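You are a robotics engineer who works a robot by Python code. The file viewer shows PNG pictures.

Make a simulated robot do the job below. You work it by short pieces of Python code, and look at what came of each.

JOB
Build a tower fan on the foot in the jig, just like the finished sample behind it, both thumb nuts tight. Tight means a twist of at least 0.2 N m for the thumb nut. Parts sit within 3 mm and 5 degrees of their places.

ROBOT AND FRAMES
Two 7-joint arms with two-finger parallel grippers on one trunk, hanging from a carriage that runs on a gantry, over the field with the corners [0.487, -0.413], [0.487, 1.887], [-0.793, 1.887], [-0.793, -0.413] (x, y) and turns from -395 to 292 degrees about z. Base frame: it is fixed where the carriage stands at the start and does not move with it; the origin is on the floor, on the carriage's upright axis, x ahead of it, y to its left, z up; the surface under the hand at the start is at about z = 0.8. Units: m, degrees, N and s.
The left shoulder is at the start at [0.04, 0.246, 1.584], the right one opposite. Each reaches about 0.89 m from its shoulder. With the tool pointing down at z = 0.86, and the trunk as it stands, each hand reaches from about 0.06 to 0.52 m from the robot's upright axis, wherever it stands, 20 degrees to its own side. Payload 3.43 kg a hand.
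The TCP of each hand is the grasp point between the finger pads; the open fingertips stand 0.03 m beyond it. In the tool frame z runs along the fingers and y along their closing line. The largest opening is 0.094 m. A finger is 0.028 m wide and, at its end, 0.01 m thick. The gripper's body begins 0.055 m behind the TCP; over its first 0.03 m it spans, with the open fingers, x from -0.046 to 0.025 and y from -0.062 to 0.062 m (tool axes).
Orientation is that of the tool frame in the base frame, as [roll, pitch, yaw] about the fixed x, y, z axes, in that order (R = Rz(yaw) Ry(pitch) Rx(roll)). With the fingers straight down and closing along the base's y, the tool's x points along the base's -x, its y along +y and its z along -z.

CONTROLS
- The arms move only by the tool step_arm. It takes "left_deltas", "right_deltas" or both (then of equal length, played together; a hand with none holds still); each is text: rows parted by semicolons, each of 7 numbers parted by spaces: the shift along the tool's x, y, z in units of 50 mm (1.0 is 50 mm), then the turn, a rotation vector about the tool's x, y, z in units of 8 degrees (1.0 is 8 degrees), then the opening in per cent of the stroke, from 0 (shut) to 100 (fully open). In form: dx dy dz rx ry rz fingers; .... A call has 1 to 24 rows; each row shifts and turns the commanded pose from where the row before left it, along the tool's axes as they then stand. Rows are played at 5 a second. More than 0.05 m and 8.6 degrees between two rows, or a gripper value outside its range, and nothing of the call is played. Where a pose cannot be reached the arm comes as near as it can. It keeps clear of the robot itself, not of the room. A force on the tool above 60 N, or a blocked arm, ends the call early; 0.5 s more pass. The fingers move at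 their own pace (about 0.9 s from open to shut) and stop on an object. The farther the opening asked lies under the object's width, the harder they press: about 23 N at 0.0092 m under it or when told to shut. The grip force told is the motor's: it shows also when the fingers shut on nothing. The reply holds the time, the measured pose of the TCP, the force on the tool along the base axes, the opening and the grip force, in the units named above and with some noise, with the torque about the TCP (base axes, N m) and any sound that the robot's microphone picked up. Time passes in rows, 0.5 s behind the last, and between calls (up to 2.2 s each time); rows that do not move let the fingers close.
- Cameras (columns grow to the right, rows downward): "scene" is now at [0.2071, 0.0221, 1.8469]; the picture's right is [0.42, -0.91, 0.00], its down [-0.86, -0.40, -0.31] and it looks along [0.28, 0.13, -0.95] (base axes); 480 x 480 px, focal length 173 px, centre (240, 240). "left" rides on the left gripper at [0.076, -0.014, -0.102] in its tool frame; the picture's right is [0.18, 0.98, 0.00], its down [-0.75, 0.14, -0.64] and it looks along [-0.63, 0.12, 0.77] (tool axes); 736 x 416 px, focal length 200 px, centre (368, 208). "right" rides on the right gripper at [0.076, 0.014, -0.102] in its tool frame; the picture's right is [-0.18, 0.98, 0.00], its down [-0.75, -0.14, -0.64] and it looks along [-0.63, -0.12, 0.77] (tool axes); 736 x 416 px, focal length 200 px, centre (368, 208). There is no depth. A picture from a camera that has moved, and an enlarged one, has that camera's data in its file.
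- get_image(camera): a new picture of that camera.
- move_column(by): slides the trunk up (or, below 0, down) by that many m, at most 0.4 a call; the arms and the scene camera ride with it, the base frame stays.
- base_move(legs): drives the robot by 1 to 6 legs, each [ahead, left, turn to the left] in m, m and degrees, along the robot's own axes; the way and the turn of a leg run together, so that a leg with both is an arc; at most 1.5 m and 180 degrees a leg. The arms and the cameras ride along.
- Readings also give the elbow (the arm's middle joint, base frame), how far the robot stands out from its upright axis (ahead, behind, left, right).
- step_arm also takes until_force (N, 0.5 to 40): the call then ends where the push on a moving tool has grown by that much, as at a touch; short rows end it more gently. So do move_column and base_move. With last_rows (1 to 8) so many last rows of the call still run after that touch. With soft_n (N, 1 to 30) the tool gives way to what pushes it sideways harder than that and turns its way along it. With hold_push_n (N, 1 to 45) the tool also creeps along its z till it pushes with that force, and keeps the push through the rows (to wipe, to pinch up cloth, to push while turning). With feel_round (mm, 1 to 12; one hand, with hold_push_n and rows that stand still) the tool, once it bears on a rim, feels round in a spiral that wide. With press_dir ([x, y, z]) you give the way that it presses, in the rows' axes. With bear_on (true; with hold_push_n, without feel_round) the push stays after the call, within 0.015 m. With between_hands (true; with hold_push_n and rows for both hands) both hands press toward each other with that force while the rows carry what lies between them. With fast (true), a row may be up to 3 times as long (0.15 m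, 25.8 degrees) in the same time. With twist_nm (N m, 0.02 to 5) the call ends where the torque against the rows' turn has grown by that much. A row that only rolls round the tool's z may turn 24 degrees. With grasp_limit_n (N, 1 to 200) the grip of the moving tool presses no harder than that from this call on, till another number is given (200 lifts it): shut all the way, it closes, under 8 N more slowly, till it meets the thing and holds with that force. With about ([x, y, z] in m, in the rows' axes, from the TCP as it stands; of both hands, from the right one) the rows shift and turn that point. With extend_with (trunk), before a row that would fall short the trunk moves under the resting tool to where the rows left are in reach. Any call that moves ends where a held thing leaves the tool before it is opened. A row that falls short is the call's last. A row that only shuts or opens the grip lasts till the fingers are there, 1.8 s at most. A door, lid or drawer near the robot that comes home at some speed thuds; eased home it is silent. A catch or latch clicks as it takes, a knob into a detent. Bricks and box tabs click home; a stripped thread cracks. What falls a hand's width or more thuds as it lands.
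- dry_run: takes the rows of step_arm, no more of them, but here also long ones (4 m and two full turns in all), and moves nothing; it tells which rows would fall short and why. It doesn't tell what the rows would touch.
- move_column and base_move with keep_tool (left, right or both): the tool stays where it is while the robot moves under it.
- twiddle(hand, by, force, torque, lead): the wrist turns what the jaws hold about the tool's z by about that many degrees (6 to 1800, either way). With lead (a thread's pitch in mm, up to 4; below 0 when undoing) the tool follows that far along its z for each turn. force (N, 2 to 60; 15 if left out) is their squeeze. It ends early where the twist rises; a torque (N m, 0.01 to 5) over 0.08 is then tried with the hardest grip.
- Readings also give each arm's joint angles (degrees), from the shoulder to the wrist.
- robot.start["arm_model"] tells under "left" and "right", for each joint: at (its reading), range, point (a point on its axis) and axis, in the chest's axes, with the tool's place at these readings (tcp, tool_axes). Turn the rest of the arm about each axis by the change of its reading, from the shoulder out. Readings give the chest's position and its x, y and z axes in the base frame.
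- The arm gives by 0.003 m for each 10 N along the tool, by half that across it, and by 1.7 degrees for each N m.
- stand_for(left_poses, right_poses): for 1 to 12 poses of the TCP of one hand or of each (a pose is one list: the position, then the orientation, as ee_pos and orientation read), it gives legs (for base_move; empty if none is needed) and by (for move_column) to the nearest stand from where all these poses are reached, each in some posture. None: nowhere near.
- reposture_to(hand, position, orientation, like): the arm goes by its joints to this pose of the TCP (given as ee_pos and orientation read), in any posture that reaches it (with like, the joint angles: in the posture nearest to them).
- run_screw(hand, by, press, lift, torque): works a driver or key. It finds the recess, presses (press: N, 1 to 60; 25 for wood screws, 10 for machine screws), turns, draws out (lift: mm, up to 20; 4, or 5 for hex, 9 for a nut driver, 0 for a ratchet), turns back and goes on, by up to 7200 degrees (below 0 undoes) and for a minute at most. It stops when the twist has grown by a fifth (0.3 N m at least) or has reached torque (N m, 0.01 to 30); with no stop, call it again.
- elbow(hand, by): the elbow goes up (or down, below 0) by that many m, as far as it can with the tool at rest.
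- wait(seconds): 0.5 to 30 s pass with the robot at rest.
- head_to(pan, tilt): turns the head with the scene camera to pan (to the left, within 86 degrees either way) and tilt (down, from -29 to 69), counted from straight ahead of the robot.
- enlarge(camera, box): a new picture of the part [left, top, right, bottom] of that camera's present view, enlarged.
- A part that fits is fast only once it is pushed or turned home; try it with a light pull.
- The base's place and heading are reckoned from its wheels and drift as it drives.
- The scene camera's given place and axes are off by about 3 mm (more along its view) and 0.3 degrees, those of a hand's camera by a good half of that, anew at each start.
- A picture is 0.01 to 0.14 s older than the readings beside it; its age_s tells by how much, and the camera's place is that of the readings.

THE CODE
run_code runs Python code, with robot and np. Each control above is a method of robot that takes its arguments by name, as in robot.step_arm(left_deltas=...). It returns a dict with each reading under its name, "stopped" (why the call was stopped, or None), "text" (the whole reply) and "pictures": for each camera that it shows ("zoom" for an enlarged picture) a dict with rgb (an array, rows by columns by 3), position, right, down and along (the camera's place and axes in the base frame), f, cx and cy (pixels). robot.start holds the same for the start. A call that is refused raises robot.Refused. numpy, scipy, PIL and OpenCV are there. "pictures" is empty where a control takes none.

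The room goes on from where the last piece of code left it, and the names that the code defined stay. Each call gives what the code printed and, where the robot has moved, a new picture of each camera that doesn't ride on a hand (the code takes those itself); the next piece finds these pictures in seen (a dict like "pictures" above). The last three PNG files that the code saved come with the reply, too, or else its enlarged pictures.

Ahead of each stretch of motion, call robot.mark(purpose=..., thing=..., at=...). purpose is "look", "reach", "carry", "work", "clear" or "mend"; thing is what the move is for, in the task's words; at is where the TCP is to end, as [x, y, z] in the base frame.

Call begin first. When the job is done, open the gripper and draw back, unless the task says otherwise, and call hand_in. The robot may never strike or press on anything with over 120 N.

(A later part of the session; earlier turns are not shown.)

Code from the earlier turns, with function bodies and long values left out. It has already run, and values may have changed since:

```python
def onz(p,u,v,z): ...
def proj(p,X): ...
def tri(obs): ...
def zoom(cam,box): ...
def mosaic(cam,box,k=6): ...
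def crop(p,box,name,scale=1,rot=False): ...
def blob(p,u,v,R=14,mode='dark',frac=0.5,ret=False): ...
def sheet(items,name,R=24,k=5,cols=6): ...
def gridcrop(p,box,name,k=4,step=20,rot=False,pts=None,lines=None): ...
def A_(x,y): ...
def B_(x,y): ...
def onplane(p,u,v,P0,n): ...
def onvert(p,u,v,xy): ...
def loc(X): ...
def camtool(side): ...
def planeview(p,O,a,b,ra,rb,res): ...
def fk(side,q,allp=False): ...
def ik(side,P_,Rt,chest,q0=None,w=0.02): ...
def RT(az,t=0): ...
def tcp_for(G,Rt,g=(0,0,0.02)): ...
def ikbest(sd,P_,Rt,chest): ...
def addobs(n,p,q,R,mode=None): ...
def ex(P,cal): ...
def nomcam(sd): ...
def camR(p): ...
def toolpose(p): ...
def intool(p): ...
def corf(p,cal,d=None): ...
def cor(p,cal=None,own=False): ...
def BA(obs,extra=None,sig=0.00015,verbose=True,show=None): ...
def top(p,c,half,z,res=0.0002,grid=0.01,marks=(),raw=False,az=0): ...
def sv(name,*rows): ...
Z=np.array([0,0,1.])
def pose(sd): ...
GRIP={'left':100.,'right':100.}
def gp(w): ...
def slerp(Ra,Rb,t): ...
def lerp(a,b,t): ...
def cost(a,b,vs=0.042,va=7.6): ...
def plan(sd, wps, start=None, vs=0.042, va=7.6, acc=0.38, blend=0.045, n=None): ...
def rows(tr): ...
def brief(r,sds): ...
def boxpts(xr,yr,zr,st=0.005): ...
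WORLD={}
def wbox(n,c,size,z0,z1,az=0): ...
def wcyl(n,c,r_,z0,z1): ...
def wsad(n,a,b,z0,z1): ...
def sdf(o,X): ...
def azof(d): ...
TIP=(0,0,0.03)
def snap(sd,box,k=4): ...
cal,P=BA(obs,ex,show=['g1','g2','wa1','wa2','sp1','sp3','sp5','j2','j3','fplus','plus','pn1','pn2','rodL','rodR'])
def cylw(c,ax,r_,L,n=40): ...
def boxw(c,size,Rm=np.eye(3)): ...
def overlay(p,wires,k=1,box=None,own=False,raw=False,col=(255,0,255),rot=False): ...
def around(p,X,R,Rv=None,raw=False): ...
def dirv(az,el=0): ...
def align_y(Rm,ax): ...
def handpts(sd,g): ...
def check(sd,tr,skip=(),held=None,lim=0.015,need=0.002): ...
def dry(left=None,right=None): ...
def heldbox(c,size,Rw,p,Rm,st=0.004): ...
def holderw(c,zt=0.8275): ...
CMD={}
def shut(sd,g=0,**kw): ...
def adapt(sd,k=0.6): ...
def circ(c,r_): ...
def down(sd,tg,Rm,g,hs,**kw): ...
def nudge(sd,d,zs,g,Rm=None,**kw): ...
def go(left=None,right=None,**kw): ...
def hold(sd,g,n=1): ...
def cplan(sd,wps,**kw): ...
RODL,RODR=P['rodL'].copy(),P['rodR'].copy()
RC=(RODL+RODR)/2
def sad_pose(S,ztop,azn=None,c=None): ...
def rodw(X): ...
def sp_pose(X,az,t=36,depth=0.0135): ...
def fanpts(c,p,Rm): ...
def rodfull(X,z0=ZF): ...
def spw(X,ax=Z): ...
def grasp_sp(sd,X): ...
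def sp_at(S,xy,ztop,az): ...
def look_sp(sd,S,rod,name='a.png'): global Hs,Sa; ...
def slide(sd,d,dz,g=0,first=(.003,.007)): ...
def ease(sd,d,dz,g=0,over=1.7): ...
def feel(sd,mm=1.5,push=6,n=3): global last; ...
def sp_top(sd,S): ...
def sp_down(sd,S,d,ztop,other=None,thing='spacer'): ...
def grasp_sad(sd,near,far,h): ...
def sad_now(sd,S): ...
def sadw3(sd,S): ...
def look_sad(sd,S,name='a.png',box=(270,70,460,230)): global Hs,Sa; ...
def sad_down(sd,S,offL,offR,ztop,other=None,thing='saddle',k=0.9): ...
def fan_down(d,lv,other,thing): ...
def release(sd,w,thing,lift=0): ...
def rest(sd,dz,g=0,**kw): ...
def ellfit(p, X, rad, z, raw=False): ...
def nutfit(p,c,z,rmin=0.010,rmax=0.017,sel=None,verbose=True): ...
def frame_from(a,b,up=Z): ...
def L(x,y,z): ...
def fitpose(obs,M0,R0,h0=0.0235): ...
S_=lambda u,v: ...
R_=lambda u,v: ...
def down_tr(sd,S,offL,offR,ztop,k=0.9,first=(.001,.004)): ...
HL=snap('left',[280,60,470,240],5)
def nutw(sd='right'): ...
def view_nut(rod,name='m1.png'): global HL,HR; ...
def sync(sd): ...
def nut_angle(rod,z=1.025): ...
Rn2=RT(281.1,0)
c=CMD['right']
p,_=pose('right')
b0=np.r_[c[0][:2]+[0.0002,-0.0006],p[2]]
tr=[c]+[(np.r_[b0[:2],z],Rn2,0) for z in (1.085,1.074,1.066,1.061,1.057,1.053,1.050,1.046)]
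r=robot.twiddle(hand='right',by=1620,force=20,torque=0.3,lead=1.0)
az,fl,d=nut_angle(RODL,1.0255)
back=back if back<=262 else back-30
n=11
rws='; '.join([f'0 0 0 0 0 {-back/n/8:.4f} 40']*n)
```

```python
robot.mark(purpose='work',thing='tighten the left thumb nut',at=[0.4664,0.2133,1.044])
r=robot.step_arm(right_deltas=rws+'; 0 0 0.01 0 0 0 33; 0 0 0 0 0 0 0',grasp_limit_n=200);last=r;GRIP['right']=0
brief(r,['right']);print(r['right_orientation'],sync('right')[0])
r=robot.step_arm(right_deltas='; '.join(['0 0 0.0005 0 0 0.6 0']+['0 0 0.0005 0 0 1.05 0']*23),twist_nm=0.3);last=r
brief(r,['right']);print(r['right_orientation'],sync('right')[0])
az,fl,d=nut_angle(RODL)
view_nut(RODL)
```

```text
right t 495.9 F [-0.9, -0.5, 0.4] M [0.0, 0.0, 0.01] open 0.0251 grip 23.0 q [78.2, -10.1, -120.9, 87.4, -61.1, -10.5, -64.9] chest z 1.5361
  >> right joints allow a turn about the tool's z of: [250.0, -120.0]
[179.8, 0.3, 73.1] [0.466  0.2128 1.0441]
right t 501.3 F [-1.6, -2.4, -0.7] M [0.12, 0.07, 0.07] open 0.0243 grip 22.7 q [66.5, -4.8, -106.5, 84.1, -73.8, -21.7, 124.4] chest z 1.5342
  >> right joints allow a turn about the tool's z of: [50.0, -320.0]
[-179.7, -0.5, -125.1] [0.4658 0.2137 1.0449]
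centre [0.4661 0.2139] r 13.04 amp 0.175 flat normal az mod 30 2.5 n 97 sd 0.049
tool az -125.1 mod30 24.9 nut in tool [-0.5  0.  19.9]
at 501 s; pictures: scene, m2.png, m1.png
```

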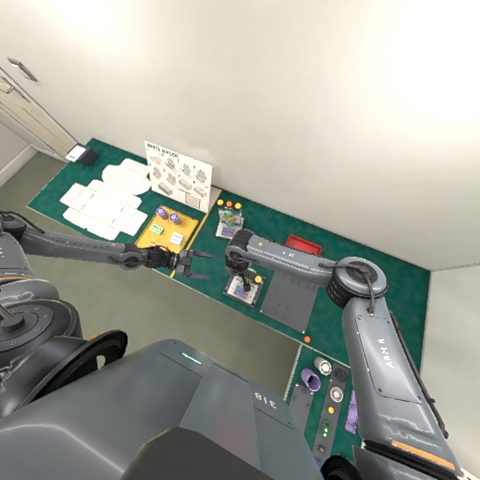

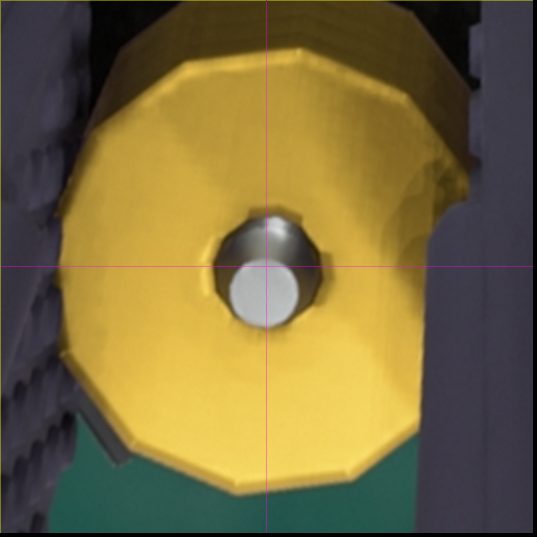

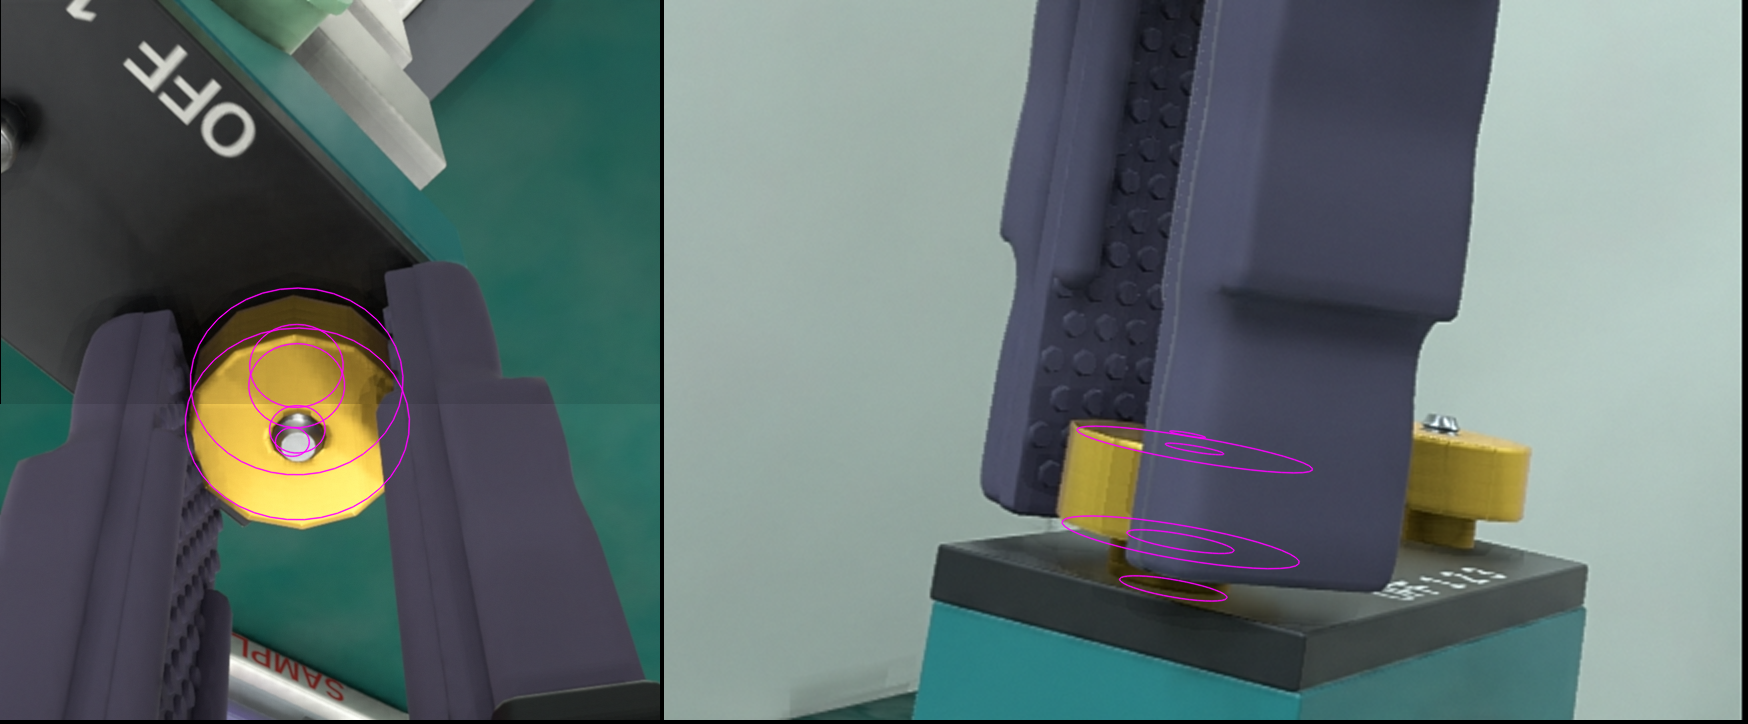

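```python
r=robot.step_arm(right_deltas='; '.join(['0 0 0 0 0 0.42 0']*12),twist_nm=0.3);last=r
brief(r,['right']);print(r['right_orientation'],sync('right')[0])
az,fl,d=nut_angle(RODL)
```

```text
right t 504.7 F [1.6, 0.9, -4.2] M [0.18, 0.03, 0.02] open 0.0243 grip 23.1 q [63.7, -4.0, -103.3, 83.4, -76.1, -24.6, 162.8] chest z 1.5371
  >> right joints allow a turn about the tool's z of: [10.0, -360.0]
[-179.6, -0.3, -165.3] [0.4655 0.2129 1.0445]
centre [0.4658 0.2128] r 12.94 amp 0.167 flat normal az mod 30 22.5 n 101 sd 0.053
tool az -165.3 mod30 14.7 nut in tool [-0.4  0.  19.5]
at 505 s; pictures: scene, m2.png
```

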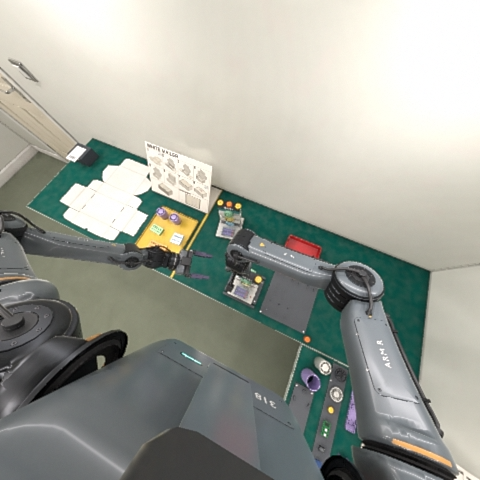

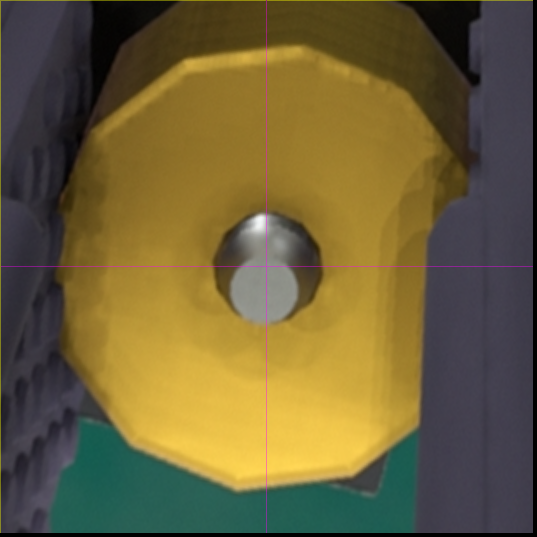

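```python
back=180+((fl-az)%30);n=8
rws='0 0 0 0 0 0 39; '+'; '.join([f'0 0 0 0 0 {-back/n/8:.4f} 39']*n)
r=robot.step_arm(right_deltas=rws+'; 0 0 0.012 0 0 0 33; 0 0 0 0 0 0 0',grasp_limit_n=200);last=r;GRIP['right']=0
brief(r,['right']);print(r['right_orientation'],sync('right')[0])
r=robot.step_arm(right_deltas='; '.join(['0 0 0.0003 0 0 0.66 0']*24),twist_nm=0.3);last=r
brief(r,['right']);print(r['right_orientation'],sync('right')[0])
az,fl,d=nut_angle(RODL)
view_nut(RODL)
```

```text
right t 509.4 F [-0.6, 0.3, 2.3] M [0.02, 0.0, -0.05] open 0.0256 grip 23.0 q [77.9, -9.9, -120.8, 87.3, -61.0, -10.7, -14.6] chest z 1.5374
  >> right joints allow a turn about the tool's z of: [200.0, -170.0]
[179.7, 0.0, 22.4] [0.467  0.2133 1.0433]
right t 515.0 F [-0.2, 1.1, -0.1] M [0.0, 0.02, 0.09] open 0.0243 grip 23.4 q [68.2, -5.4, -108.7, 84.7, -72.0, -20.1, 104.6] chest z 1.5358
  >> right joints allow a turn about the tool's z of: [70.0, -300.0]
[-179.9, -0.4, -104.1] [0.4655 0.2138 1.0437]
centre [0.4652 0.2131] r 12.96 amp 0.174 flat normal az mod 30 23.3 n 100 sd 0.05
tool az -104.0 mod30 16.0 nut in tool [ 0.7  0.2 18.7]
at 518 s; pictures: scene, m2.png, m1.png
```

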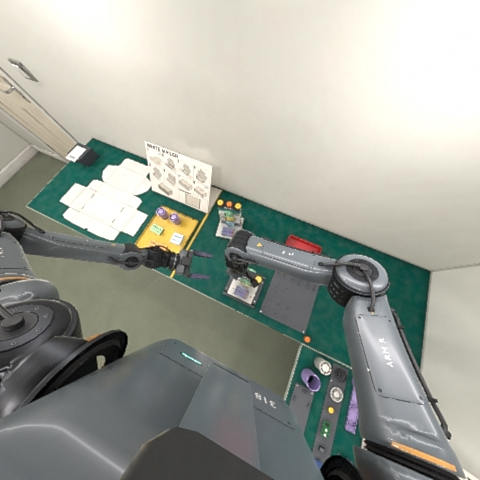

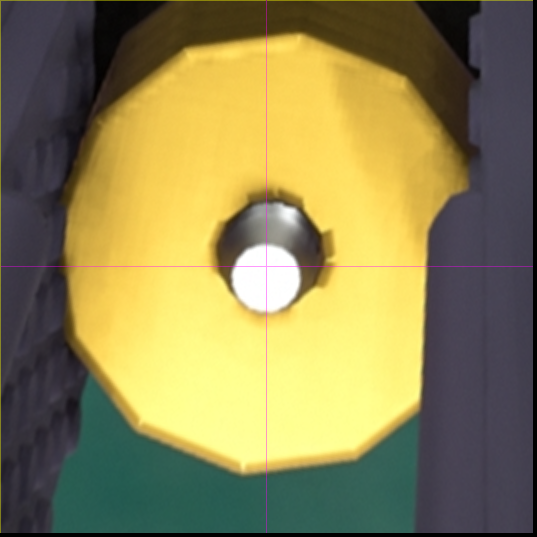

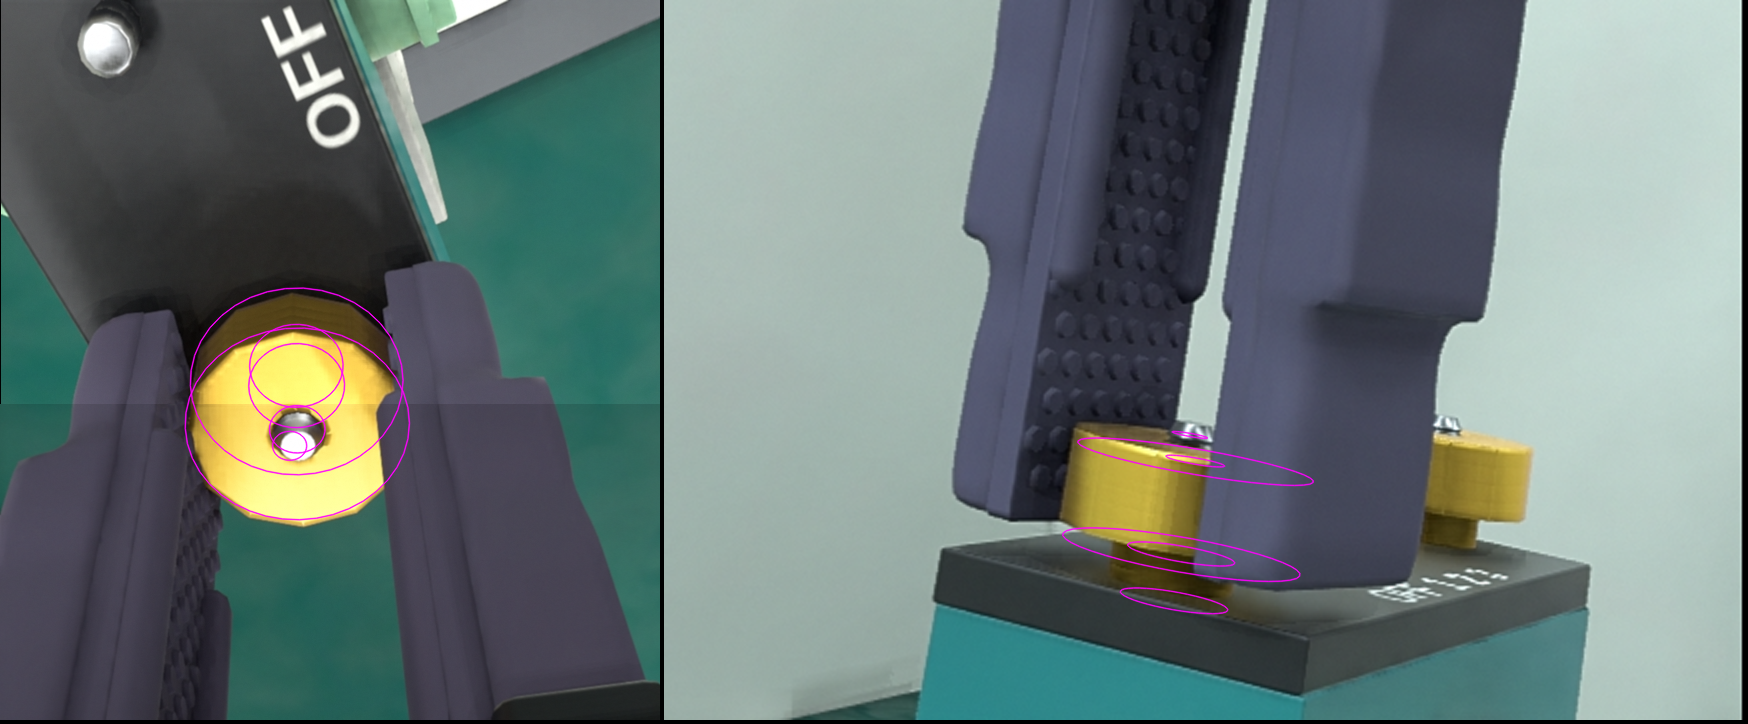

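```python
r=robot.step_arm(right_deltas='; '.join(['0 0 0.0002 0 0 0.45 0']*14),twist_nm=0.3);last=r
brief(r,['right']);print(r['right_orientation'],sync('right')[0])
az,fl,d=nut_angle(RODL)
```

```text
right t 521.7 F [-0.7, -0.2, -0.1] M [-0.03, 0.01, -0.06] open 0.0244 grip 23.2 q [66.0, -4.4, -106.2, 84.4, -73.7, -22.6, 138.3] chest z 1.5371
  >> right joints allow a turn about the tool's z of: [40.0, -330.0]
  >> stopped in row 12 (right hand): the torque grew by the amount asked; the commanded pose is now the measured one
  STOPPED stopped in row 12 (right hand): the torque grew by the amount asked; the commanded pose is now the measured one
[-179.9, 0.0, -139.3] [0.4658 0.213  1.0446]
centre [0.4661 0.2132] r 12.95 amp 0.175 flat normal az mod 30 20.9 n 101 sd 0.051
tool az -139.1 mod30 10.9 nut in tool [-0.3  0.1 19.6]
at 522 s; pictures: scene, m2.png
```

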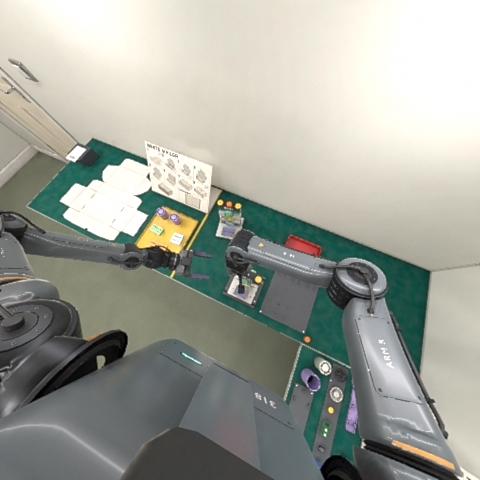

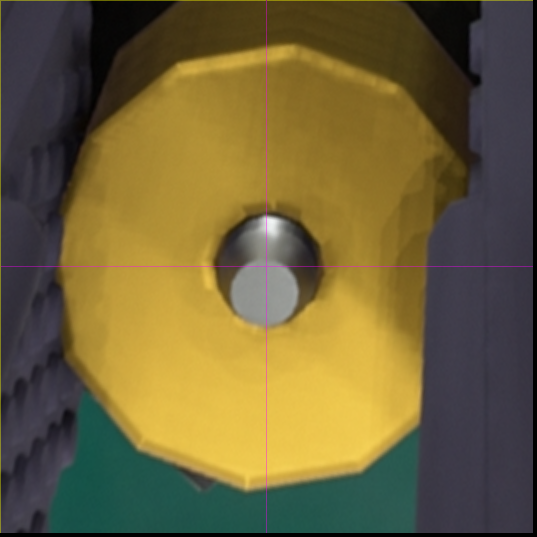

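```python
wcyl('nutL',RODL,0.0135,1.01,1.026)
c=CMD['right'];robot.mark(purpose='clear',thing='left thumb nut',at=(c[0]+[0,0,0.03]).round(3).tolist())
go(right=[c,(c[0],c[1],gp(0.040))],quiet=True)
pr,Rr=CMD['right'][:2];Rn=RT(308.7,0);gn=np.r_[RODR[:2],1.0442]
trR=cplan('right',[(pr+[0,0,0.028],RT(232,0),gp(0.04),0.012),(gn+[0,0,0.028],RT(298,0),gp(0.04),0.012),(gn,Rn,gp(0.04))])
ok=check('right',trR) and dry(right=trR)
if ok:
    robot.mark(purpose='reach',thing='right thumb nut',at=gn.round(3).tolist())
    r=go(right=trR);az,fl,d=nut_angle(RODR);view_nut(RODR)
```

```text
right 14 rows; near: finger-tower 3mm@14, finger-nutL 6mm@1, finger-nutR 6mm@12, finger-post 13mm@0
every row is in reach
right t 526.8 F [0.0, 0.8, -0.1] M [0.02, 0.01, 0.02] open 0.0402 grip 0.1 q [79.2, 4.9, -122.6, 100.8, -58.7, -16.4, 55.2] chest z 1.5382
  >> right joints allow a turn about the tool's z of: [130.0, -240.0]
  at [0.4669 0.1205 1.0434] err mm [ 0.4 -0.9 -0.8] deg [-0.07  0.19  0.45] rows 14
centre [0.4656 0.1201] r 13.08 amp 0.181 flat normal az mod 30 8.3 n 105 sd 0.036
tool az -50.8 mod30 9.2 nut in tool [-0.5  1.2 18.4]
at 527 s; pictures: scene, m2.png, m1.png
```

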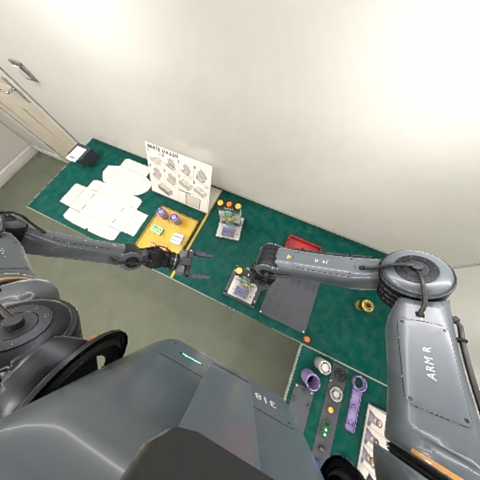

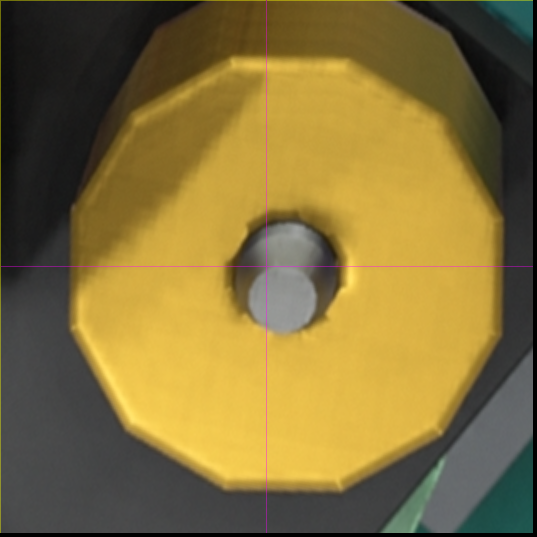

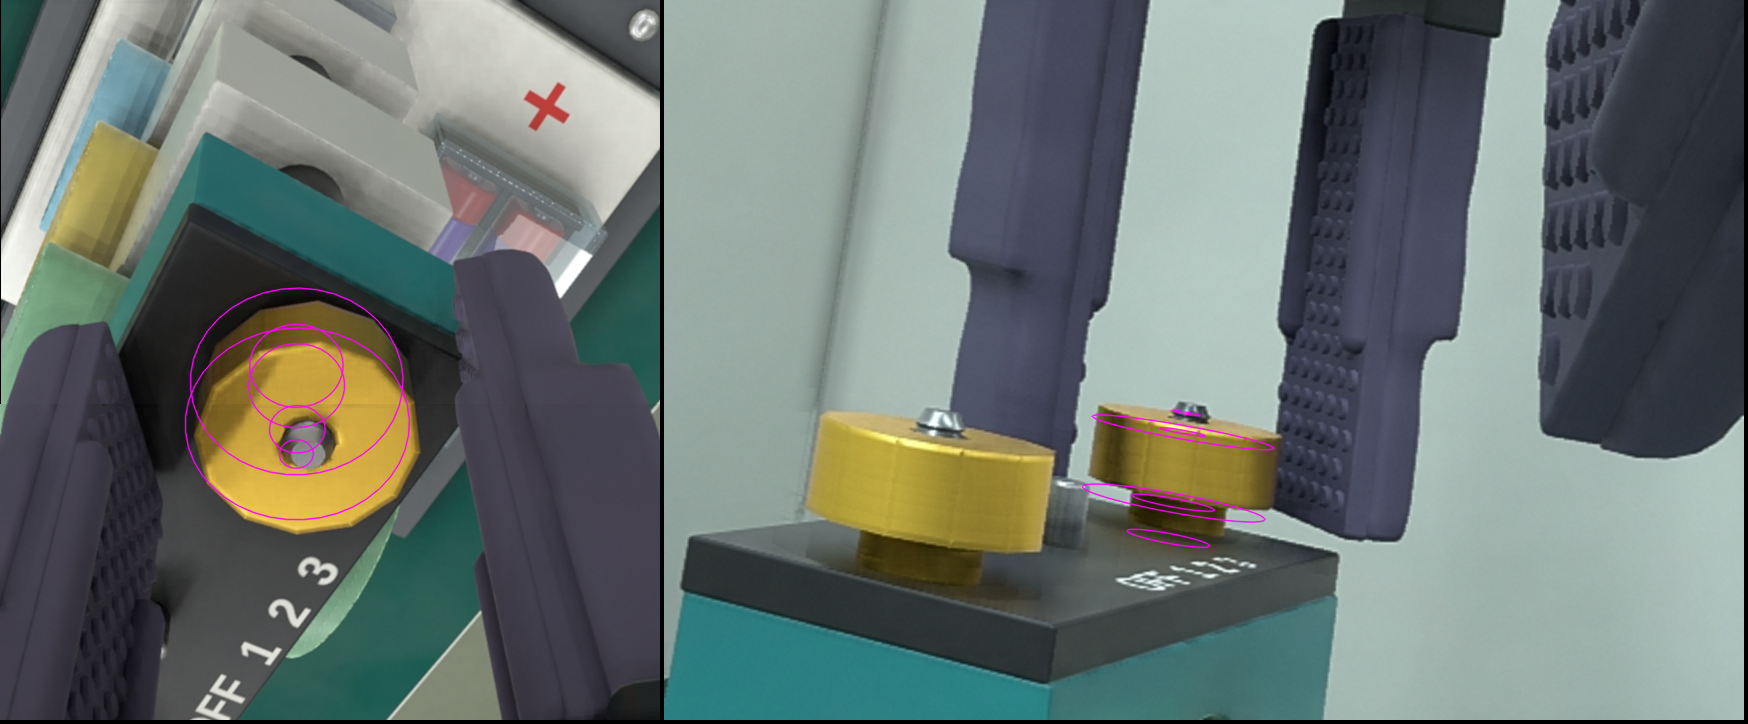

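```python
robot.mark(purpose='work',thing='check the right thumb nut is tight',at=[0.4664,0.1214,1.044])
r=robot.step_arm(right_deltas='-0.008 0.02 0 0 0 0.1 32; 0 0 0 0 0 0 0; 0 0 0 0 0 0 0',grasp_limit_n=200);last=r;GRIP['right']=0
brief(r,['right']);print(r['right_orientation'])
r=robot.step_arm(right_deltas='; '.join(['0 0 0 0 0 0.3 0']*10),twist_nm=0.28);last=r
brief(r,['right']);print(r['right_orientation'],sync('right')[0])
az,fl,d=nut_angle(RODR)
```

```text
right t 527.9 F [-1.1, -0.4, -0.2] M [0.03, 0.02, -0.04] open 0.0259 grip 22.7 q [79.0, 5.0, -122.5, 100.9, -58.9, -16.6, 56.3] chest z 1.5382
  >> left_mean force: [0.37, -0.3, -0.49]
  >> right_mean force: [-0.27, -0.08, 0.07]
  >> right joints allow a turn about the tool's z of: [130.0, -240.0]
[179.8, -0.1, -51.9]
right t 531.0 F [-0.7, 0.2, -0.1] M [-0.02, 0.02, -0.07] open 0.0242 grip 22.8 q [76.4, 6.9, -119.0, 100.7, -61.9, -18.7, 77.2] chest z 1.5375
  >> right joints allow a turn about the tool's z of: [100.0, -260.0]
  >> stopped in row 10 (right hand): the torque grew by the amount asked; the commanded pose is now the measured one
  STOPPED stopped in row 10 (right hand): the torque grew by the amount asked; the commanded pose is now the measured one
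[179.8, 0.1, -74.7] [0.4663 0.1203 1.043 ]
centre [0.4648 0.1253] r 12.9 amp 0.18 flat normal az mod 30 27.9 n 110 sd 0.818
tool az -74.6 mod30 15.4 nut in tool [-5.1  0.1 18.1]
at 531 s; pictures: scene, m2.png
```

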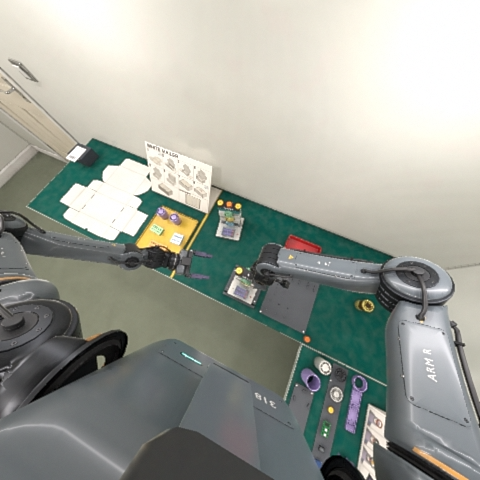

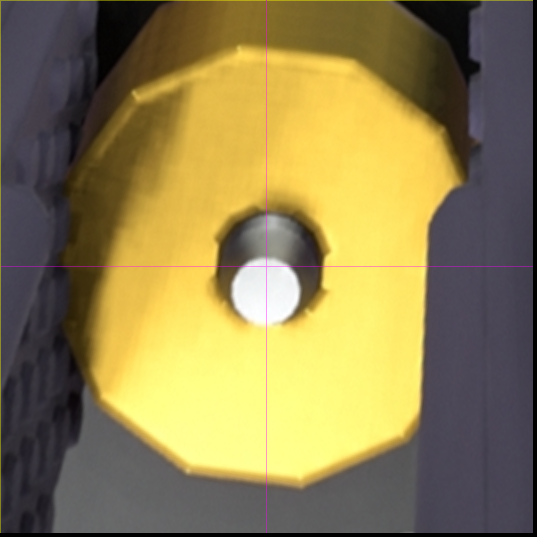

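```python
Sn=snap('scene',[292,325,322,355],6)
Ss=snap('scene',[212,192,248,216],6)
SC=(P['srL']+P['srR'])/2
ims=[top(Sn,(0.326,-0.2225),0.022,0.8165,res=0.00012,grid=0.005,marks=[(.326,-.2225,.012)]),top(Sn,(0.326,-0.2225),0.022,0.80,res=0.00012,grid=0.005,marks=[(.326,-.2225,.012)]),
top(Ss,SC,0.022,1.028,res=0.00012,grid=0.005,marks=[(*SC[:2],.012)]),top(Ss,SC,0.022,1.0105,res=0.00012,grid=0.005,marks=[(*SC[:2],.012)])]
sv('m1.png',ims)
```

```text
at 531 s; pictures: m1.png
```

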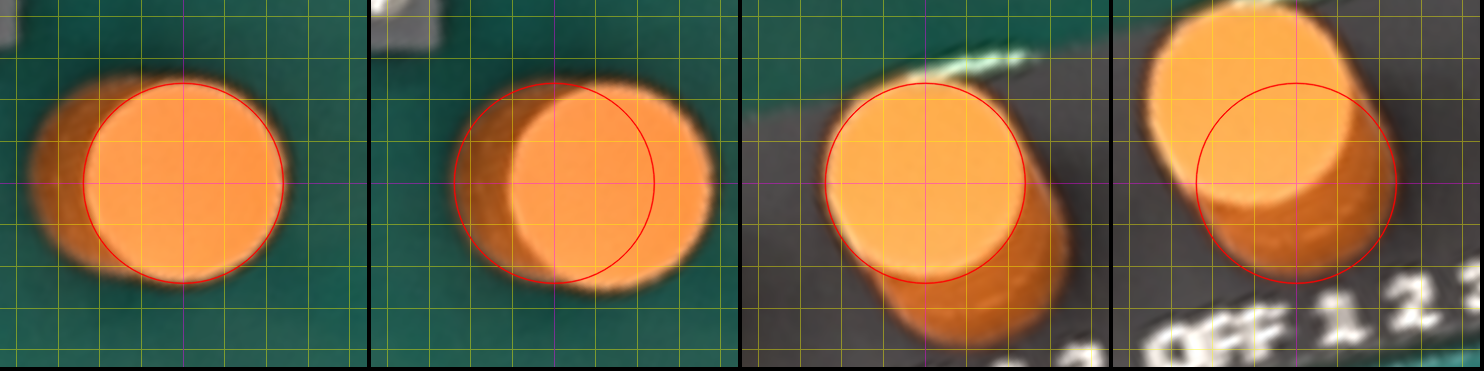

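```python
K=np.array([0.3262,-0.2225,0.817]);wcyl('knob',K,0.012,0.8,0.817)
c=CMD['right'];robot.mark(purpose='clear',thing='right thumb nut',at=(c[0]+[0,0,0.04]).round(3).tolist())
go(right=[c,(c[0],c[1],gp(0.040))],quiet=True)
pr,Rr=CMD['right'][:2];Rk=RT(270,0);gk=tcp_for(np.r_[K[:2],0.8065],Rk,TIP)
trR=cplan('right',[(pr+[0,0,0.04],Rr,gp(0.04),0.018),(pr+[-0.04,-0.12,0.03],RT(280,0),gp(0.04),0.05),(gk+[0,0,0.09],Rk,gp(0.04),0.05),(gk,Rk,gp(0.039))])
ok=check('right',trR) and dry(right=trR)
if ok:
    robot.mark(purpose='reach',thing='orange knob',at=gk.round(3).tolist())
    r=go(right=trR)
    HR=snap('right',[320,120,430,230],6)
    pr,Rm=pose('right');print(Rm.T@(K-pr))
    sv('m1.png',[overlay(HR,cylw(K-[0,0,0.0085],Z,0.012,0.017)),top(HR,pr,0.018,0.817,res=0.00006,grid=0.002,az=azof(Rm[:,0]),marks=[(*pr[:2],.012)])])
```

```text
right 15 rows; near: finger-tower 2mm@0, finger-plate 3mm@15, finger-nutR 6mm@0, finger-table 6mm@15, finger-knob 8mm@15
every row is in reach
right t 535.5 F [0.3, 0.4, -0.6] M [-0.01, 0.03, 0.04] open 0.0391 grip 0.1 q [39.9, 53.6, -122.1, 89.6, -13.7, -26.7, 24.9] chest z 1.538
  >> right joints allow a turn about the tool's z of: [280.0, -210.0]
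  at [ 0.3266 -0.2237  0.8375] err mm [ 0.4 -1.2  1. ] deg [ 0.18 -0.19  0.1 ] rows 15
[-0.0011  0.0005  0.0205]
at 536 s; pictures: scene, m1.png
```

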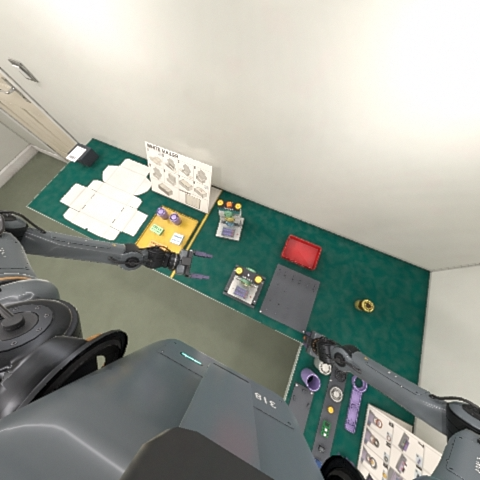

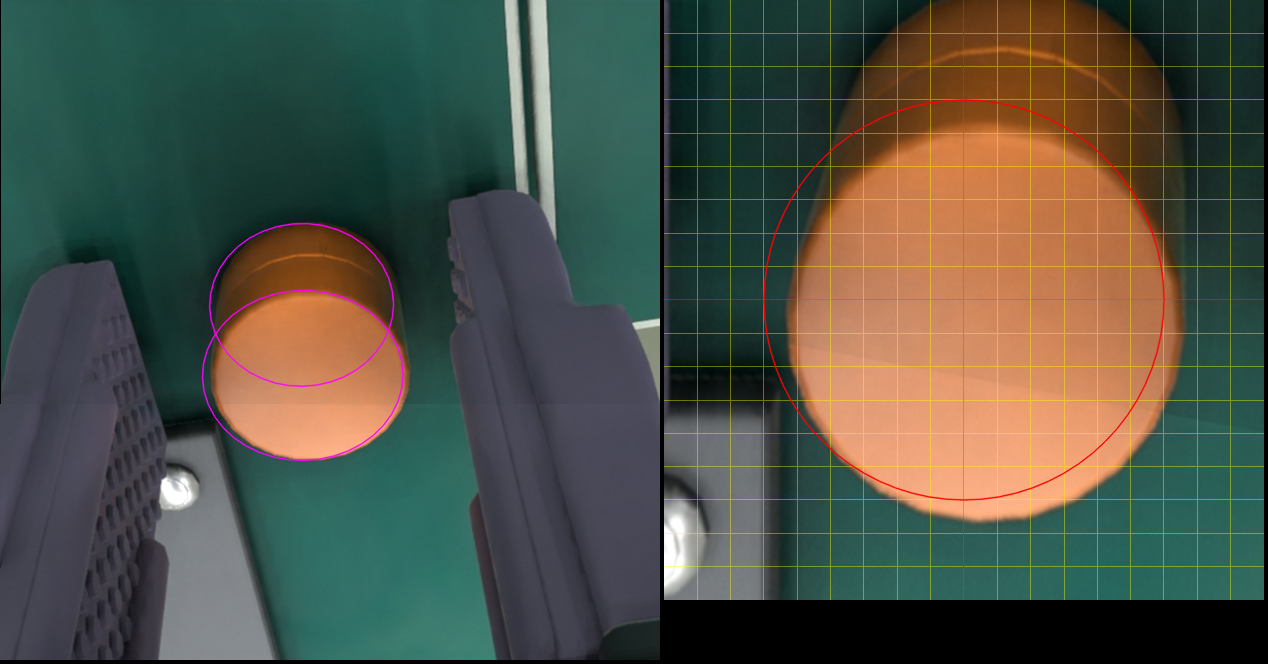

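```python
c=CMD['right'];pq=c[0]+c[1]@[-0.0008,0.0008,0.0008]
r=go(right=[c,(pq,c[1],gp(0.03)),(pq,c[1],0),(pq,c[1],0)],grasp_limit_n=200)
HR=snap('right',[320,120,430,230],6);pr,Rm=pose('right')
Sa=snap('scene',[225,250,275,300],6)
sv('m1.png',[top(HR,pr,0.018,0.817,res=0.00006,grid=0.002,az=azof(Rm[:,0]),marks=[(*pr[:2],.012)]),top(Sa,RC,(0.036,0.065),1.018,res=0.00012,grid=0.005,marks=[(*RC[:2],.003)])])
u,v=proj(cor(Sa),np.array([[RC[0],RC[1],1.018]]))[0];PT=onz(cor(Sa),*blob(Sa,u,v,R=9,mode='bright'),1.018);print(PT,RC,pr)
for rod in (RODL,RODR):
    print(nutfit(Sa,rod,1.025)[0]-rod[:2])
```

```text
right t 536.6 F [0.0, 0.4, -0.7] M [0.0, 0.01, 0.0] open 0.0226 grip 22.8 q [39.9, 53.2, -121.9, 89.3, -14.5, -26.7, 25.4] chest z 1.538
  >> left_mean force: [-0.19, 0.06, -0.1]
  >> right_mean force: [-0.18, 0.34, -0.1]
  >> right joints allow a turn about the tool's z of: [280.0, -210.0]
  at [ 0.3271 -0.2236  0.837 ] err mm [ 1.6 -1.5  1. ] deg [-0.13  0.38  0.15] rows 3
[0.4671 0.1669 1.018 ] [0.4664 0.1673 1.0262] [ 0.3271 -0.2236  0.837 ]
centre [0.4664 0.2129] r 13.27 amp 0.159 flat normal az mod 30 20.1 n 351 sd 0.084
[ 0.     -0.0004]
centre [0.4663 0.1212] r 13.26 amp 0.192 flat normal az mod 30 8.5 n 353 sd 0.11
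[-0.0002 -0.0002]
at 537 s; pictures: scene, m1.png
```

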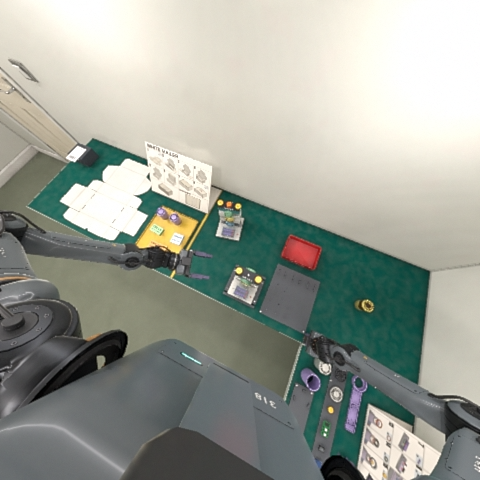

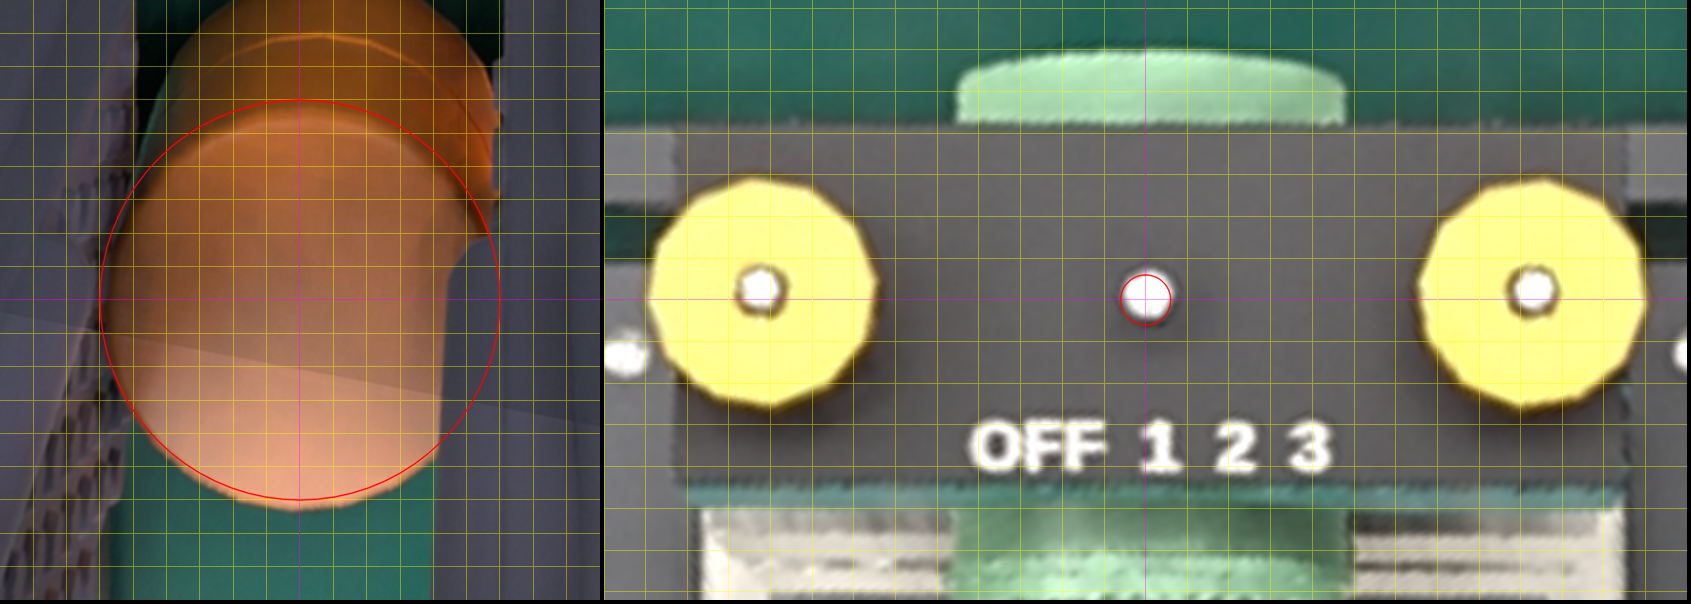

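```python
gK=np.array([-0.00075,0,0.020]);WORLD.pop('knob',None)
KP=np.vstack(cylw(np.array([0,0,0.0285]),Z,0.012,0.017))
pr=CMD['right'][0];hvK=np.r_[PT[:2]+[0,0.0002],1.089]-np.r_[(Rk@gK)[:2],0]
trR=cplan('right',[(pr+[0.01,0.02,0.16],Rk,0,0.06),(hvK+[-0.02,-0.16,0.035],Rk,0,0.07),(hvK+[0,0,0.025],Rk,0,0.02),(hvK,Rk,0)])
def knobw():
    p,Rm=pose('right');c=p+Rm@gK;return cylw(c+Rm[:,2]*0.0085,Rm[:,2],0.012,0.017)+cylw(c+Rm[:,2]*0.017,Rm[:,2],0.003,0)[:1]
def view_knob():
    global HR,HL
    HR=snap('right',[320,110,430,230],6)
    pl_=robot.get_image(camera='left')['pictures']['left'];pl_['cam']='left';u,v=proj(cor(pl_),np.array([[PT[0],PT[1],1.035]]))[0]
    HL=snap('left',[int(u)-45,int(v)-30,int(u)+45,int(v)+30],6)
    tip=circ(PT,0.003)
    sv('m1.png',[overlay(HR,knobw()+tip),overlay(HL,knobw()+tip,k=2,rot=True)])
ok=check('right',trR,held=KP) and dry(right=trR)
if ok:
    robot.mark(purpose='carry',thing='orange knob',at=hvK.round(3).tolist())
    r=go(right=trR);view_knob()
    p,Rm=pose('right');tipm,_=ellfit(HR,PT,0.0028,1.018);print('post',tipm,'knob',p+Rm@(gK+[0,0,0.017]))
```

```text
right 17 rows; near: finger-plate 2mm@0, finger-table 6mm@0, held-plate 12mm@1, held-table 14mm@1
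every row is in reach
right t 540.6 F [0.1, 0.4, -0.1] M [-0.02, 0.01, 0.01] open 0.0226 grip 22.6 q [79.7, 0.6, -113.4, 99.6, -68.4, -13.8, 98.3] chest z 1.5363
  >> right joints allow a turn about the tool's z of: [80.0, -290.0]
  at [0.4674 0.1686 1.0875] err mm [ 0.3  2.2 -1.5] deg [-0.1   0.16  0.15] rows 17
post [0.4662 0.1659 1.018 ] knob [0.4673 0.1692 1.0505]
at 541 s; pictures: scene, m1.png
```

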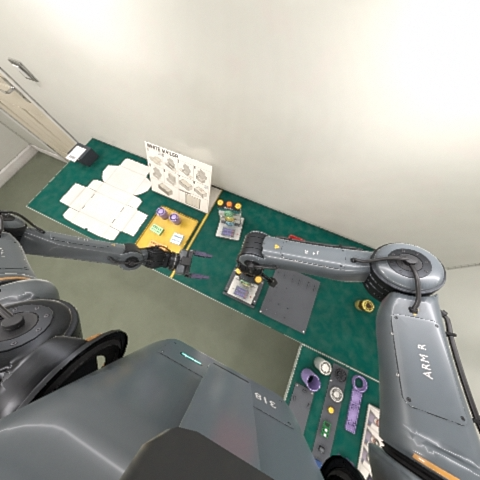

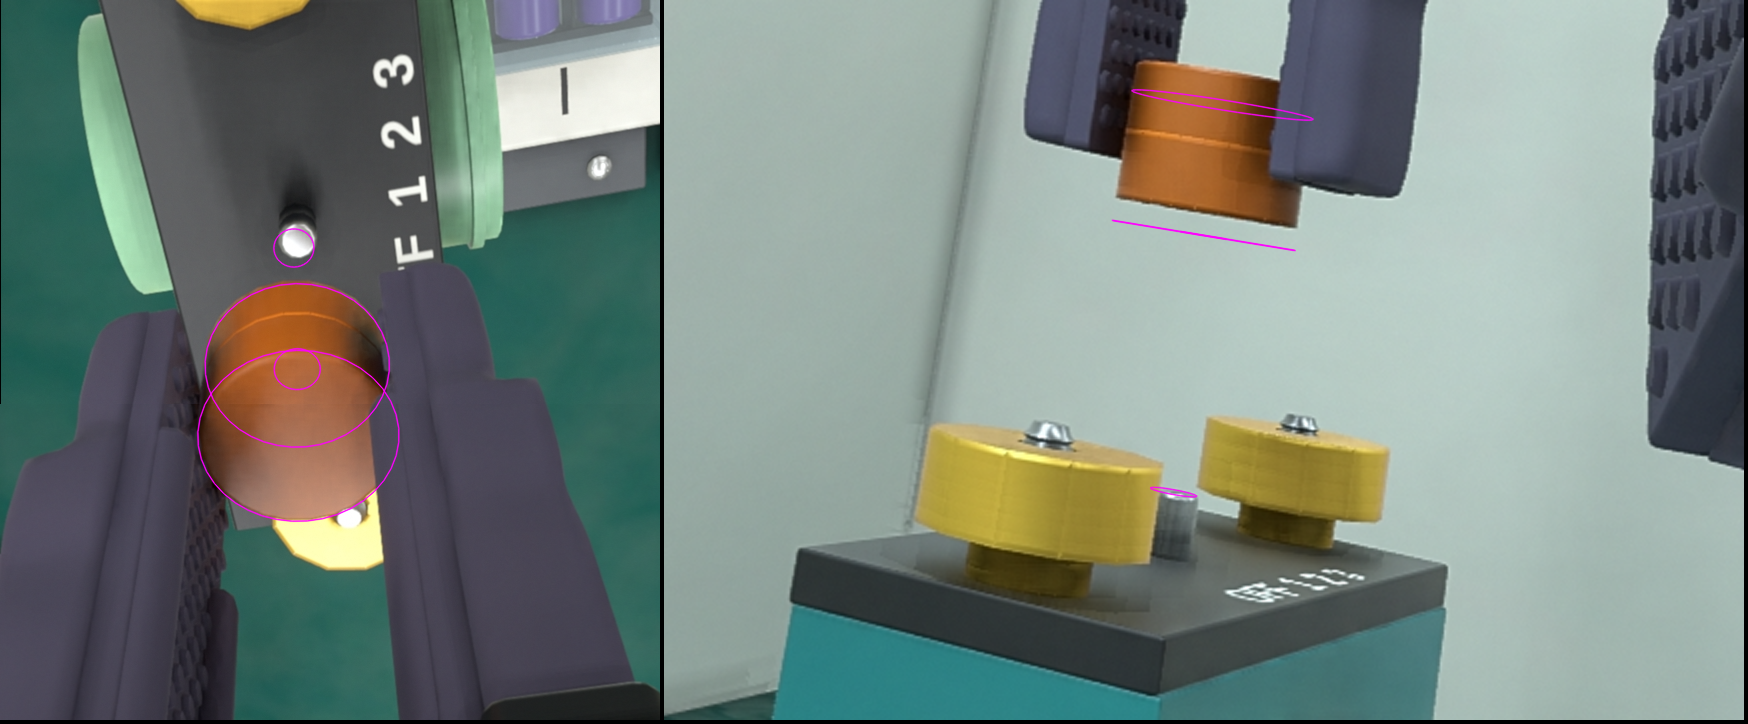

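```python
c=CMD['right'];p,_=pose('right');print(c[0],p)
b0=np.r_[c[0][:2]+[-0.0005,-0.0015],p[2]]
tr=[c]+[(np.r_[b0[:2],z],Rk,0) for z in (1.083,1.071,1.061,1.056,1.052,1.048,1.044)]
robot.mark(purpose='carry',thing='orange knob onto the post',at=[0.467,0.1665,1.047])
r=go(right=tr,until_force=4);view_knob()
```

```text
[0.4672 0.1671 1.0885] [0.4674 0.1686 1.0875]
right t 542.9 F [-0.6, 1.1, 1.3] M [0.0, -0.03, 0.01] open 0.0226 grip 23.2 q [76.0, 0.3, -116.1, 95.7, -65.3, -16.2, 94.8] chest z 1.5362
  >> right joints allow a turn about the tool's z of: [80.0, -290.0]
  >> stopped in row 7 (right hand): the force on the tool changed by as much as was asked; the commanded pose now lies on the row's line, as far along as the tool got
  STOPPED stopped in row 7 (right hand): the force on the tool changed by as much as was asked; the commanded pose now lies on the row's line, as far along as the tool got
  at [0.4673 0.165  1.0536] err mm [ 0.6 -0.6  9.6] deg [-0.06  0.23  0.15] rows 7
at 543 s; pictures: scene, m1.png
```

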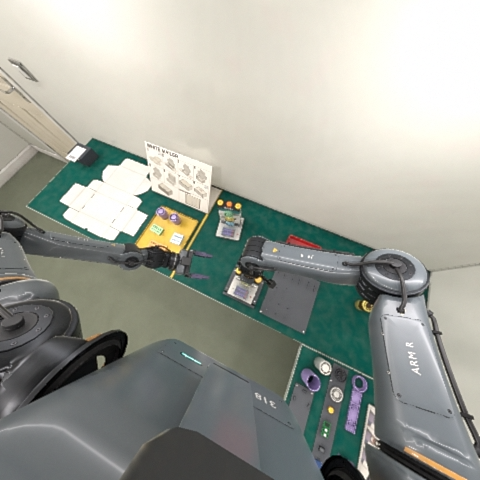

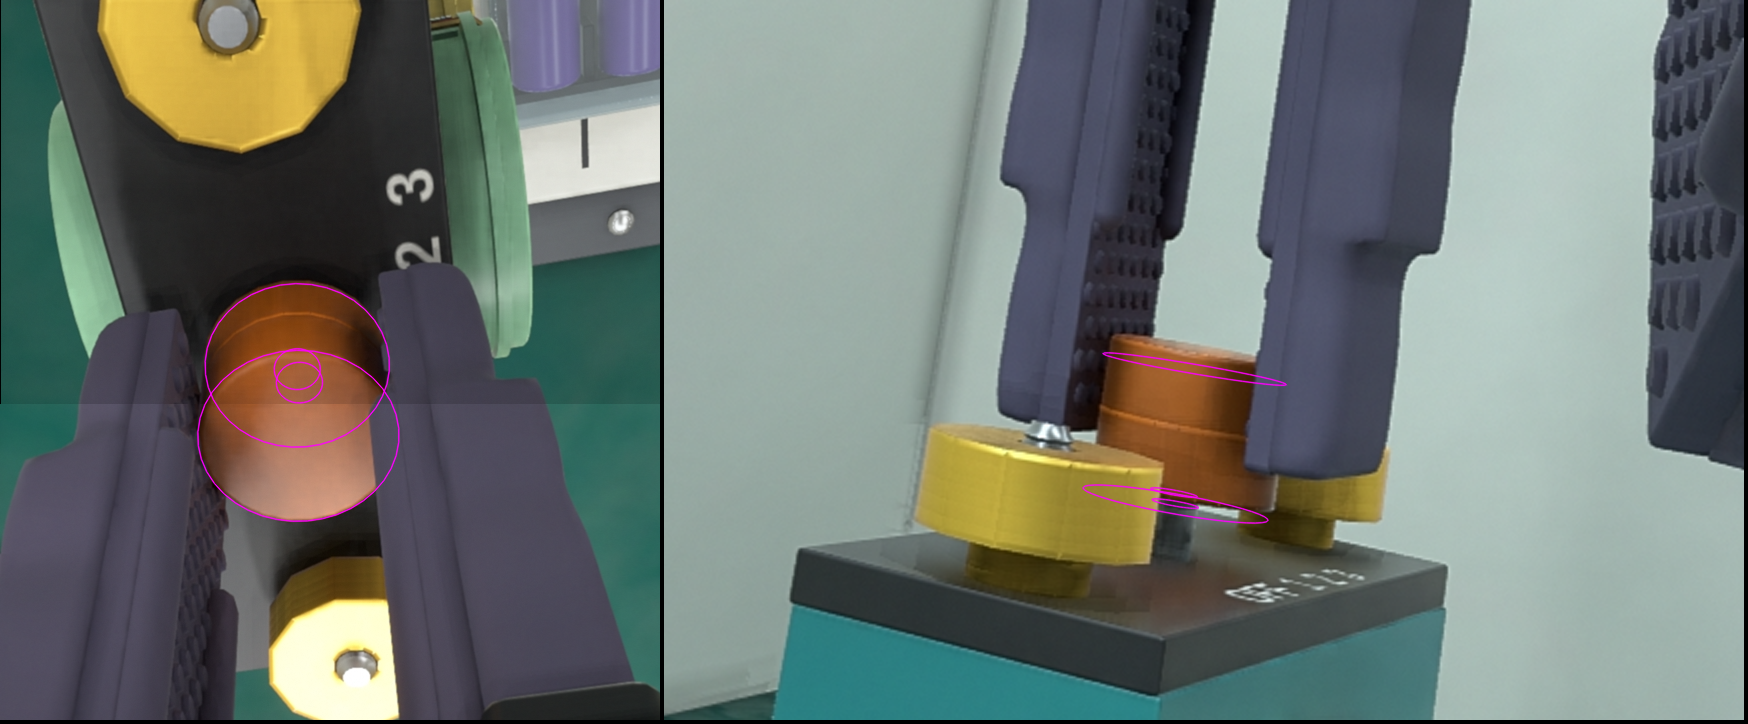

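```python
p,Rm=pose('right');q=cor(HR)
for z in (1.024,1.025,1.026,1.027):
    t1=onz(q,228,27,z);t2=onz(q,356,677,z);print(z,round(np.linalg.norm(t1-t2)*1000,2),np.round((p+Rm@(gK+[0,0,0.017])-(t1+t2)/2)*1000,2))
print(PT[:2]-(RODL+RODR)[:2]/2)
```

```text
1.024 93.44 [ 0.39 -2.43 -7.43]
1.025 92.73 [ 0.48 -1.82 -8.43]
1.026 92.02 [ 0.57 -1.22 -9.43]
1.027 91.31 [  0.66  -0.62 -10.43]
[ 0.0007 -0.0004]
at 543 s; pictures: none, as the robot has not moved
```

```python
robot.mark(purpose='work',thing='press the orange knob onto the post',at=[0.467,0.1665,1.046])
r=feel('right',2,16)
view_knob()
```

```text
right t 547.9 F [-0.2, -1.1, 0.7] M [0.01, -0.06, -0.01] open 0.0227 grip 22.8 q [74.8, -0.2, -116.2, 94.0, -65.1, -16.8, 94.0] chest z 1.5361
  >> left_mean force: [0.08, 0.0, 0.04]
  >> right_mean force: [-0.49, -0.85, 7.94]
  >> right joints allow a turn about the tool's z of: [80.0, -280.0]
  >> the right tool went since the first touch: [0.0001, 0.0019, -0.0084]
  >> heard: snap
  >> stopped in row 3 (right hand): it sank and bears again, or is held from two sides; the commanded pose is now the measured one
  STOPPED stopped in row 3 (right hand): it sank and bears again, or is held from two sides; the commanded pose is now the measured one
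  moved mm [-0.4  2.  -7.8] turn [-0.21 -0.03 -0.2 ]
at 549 s; pictures: scene, m1.png
```

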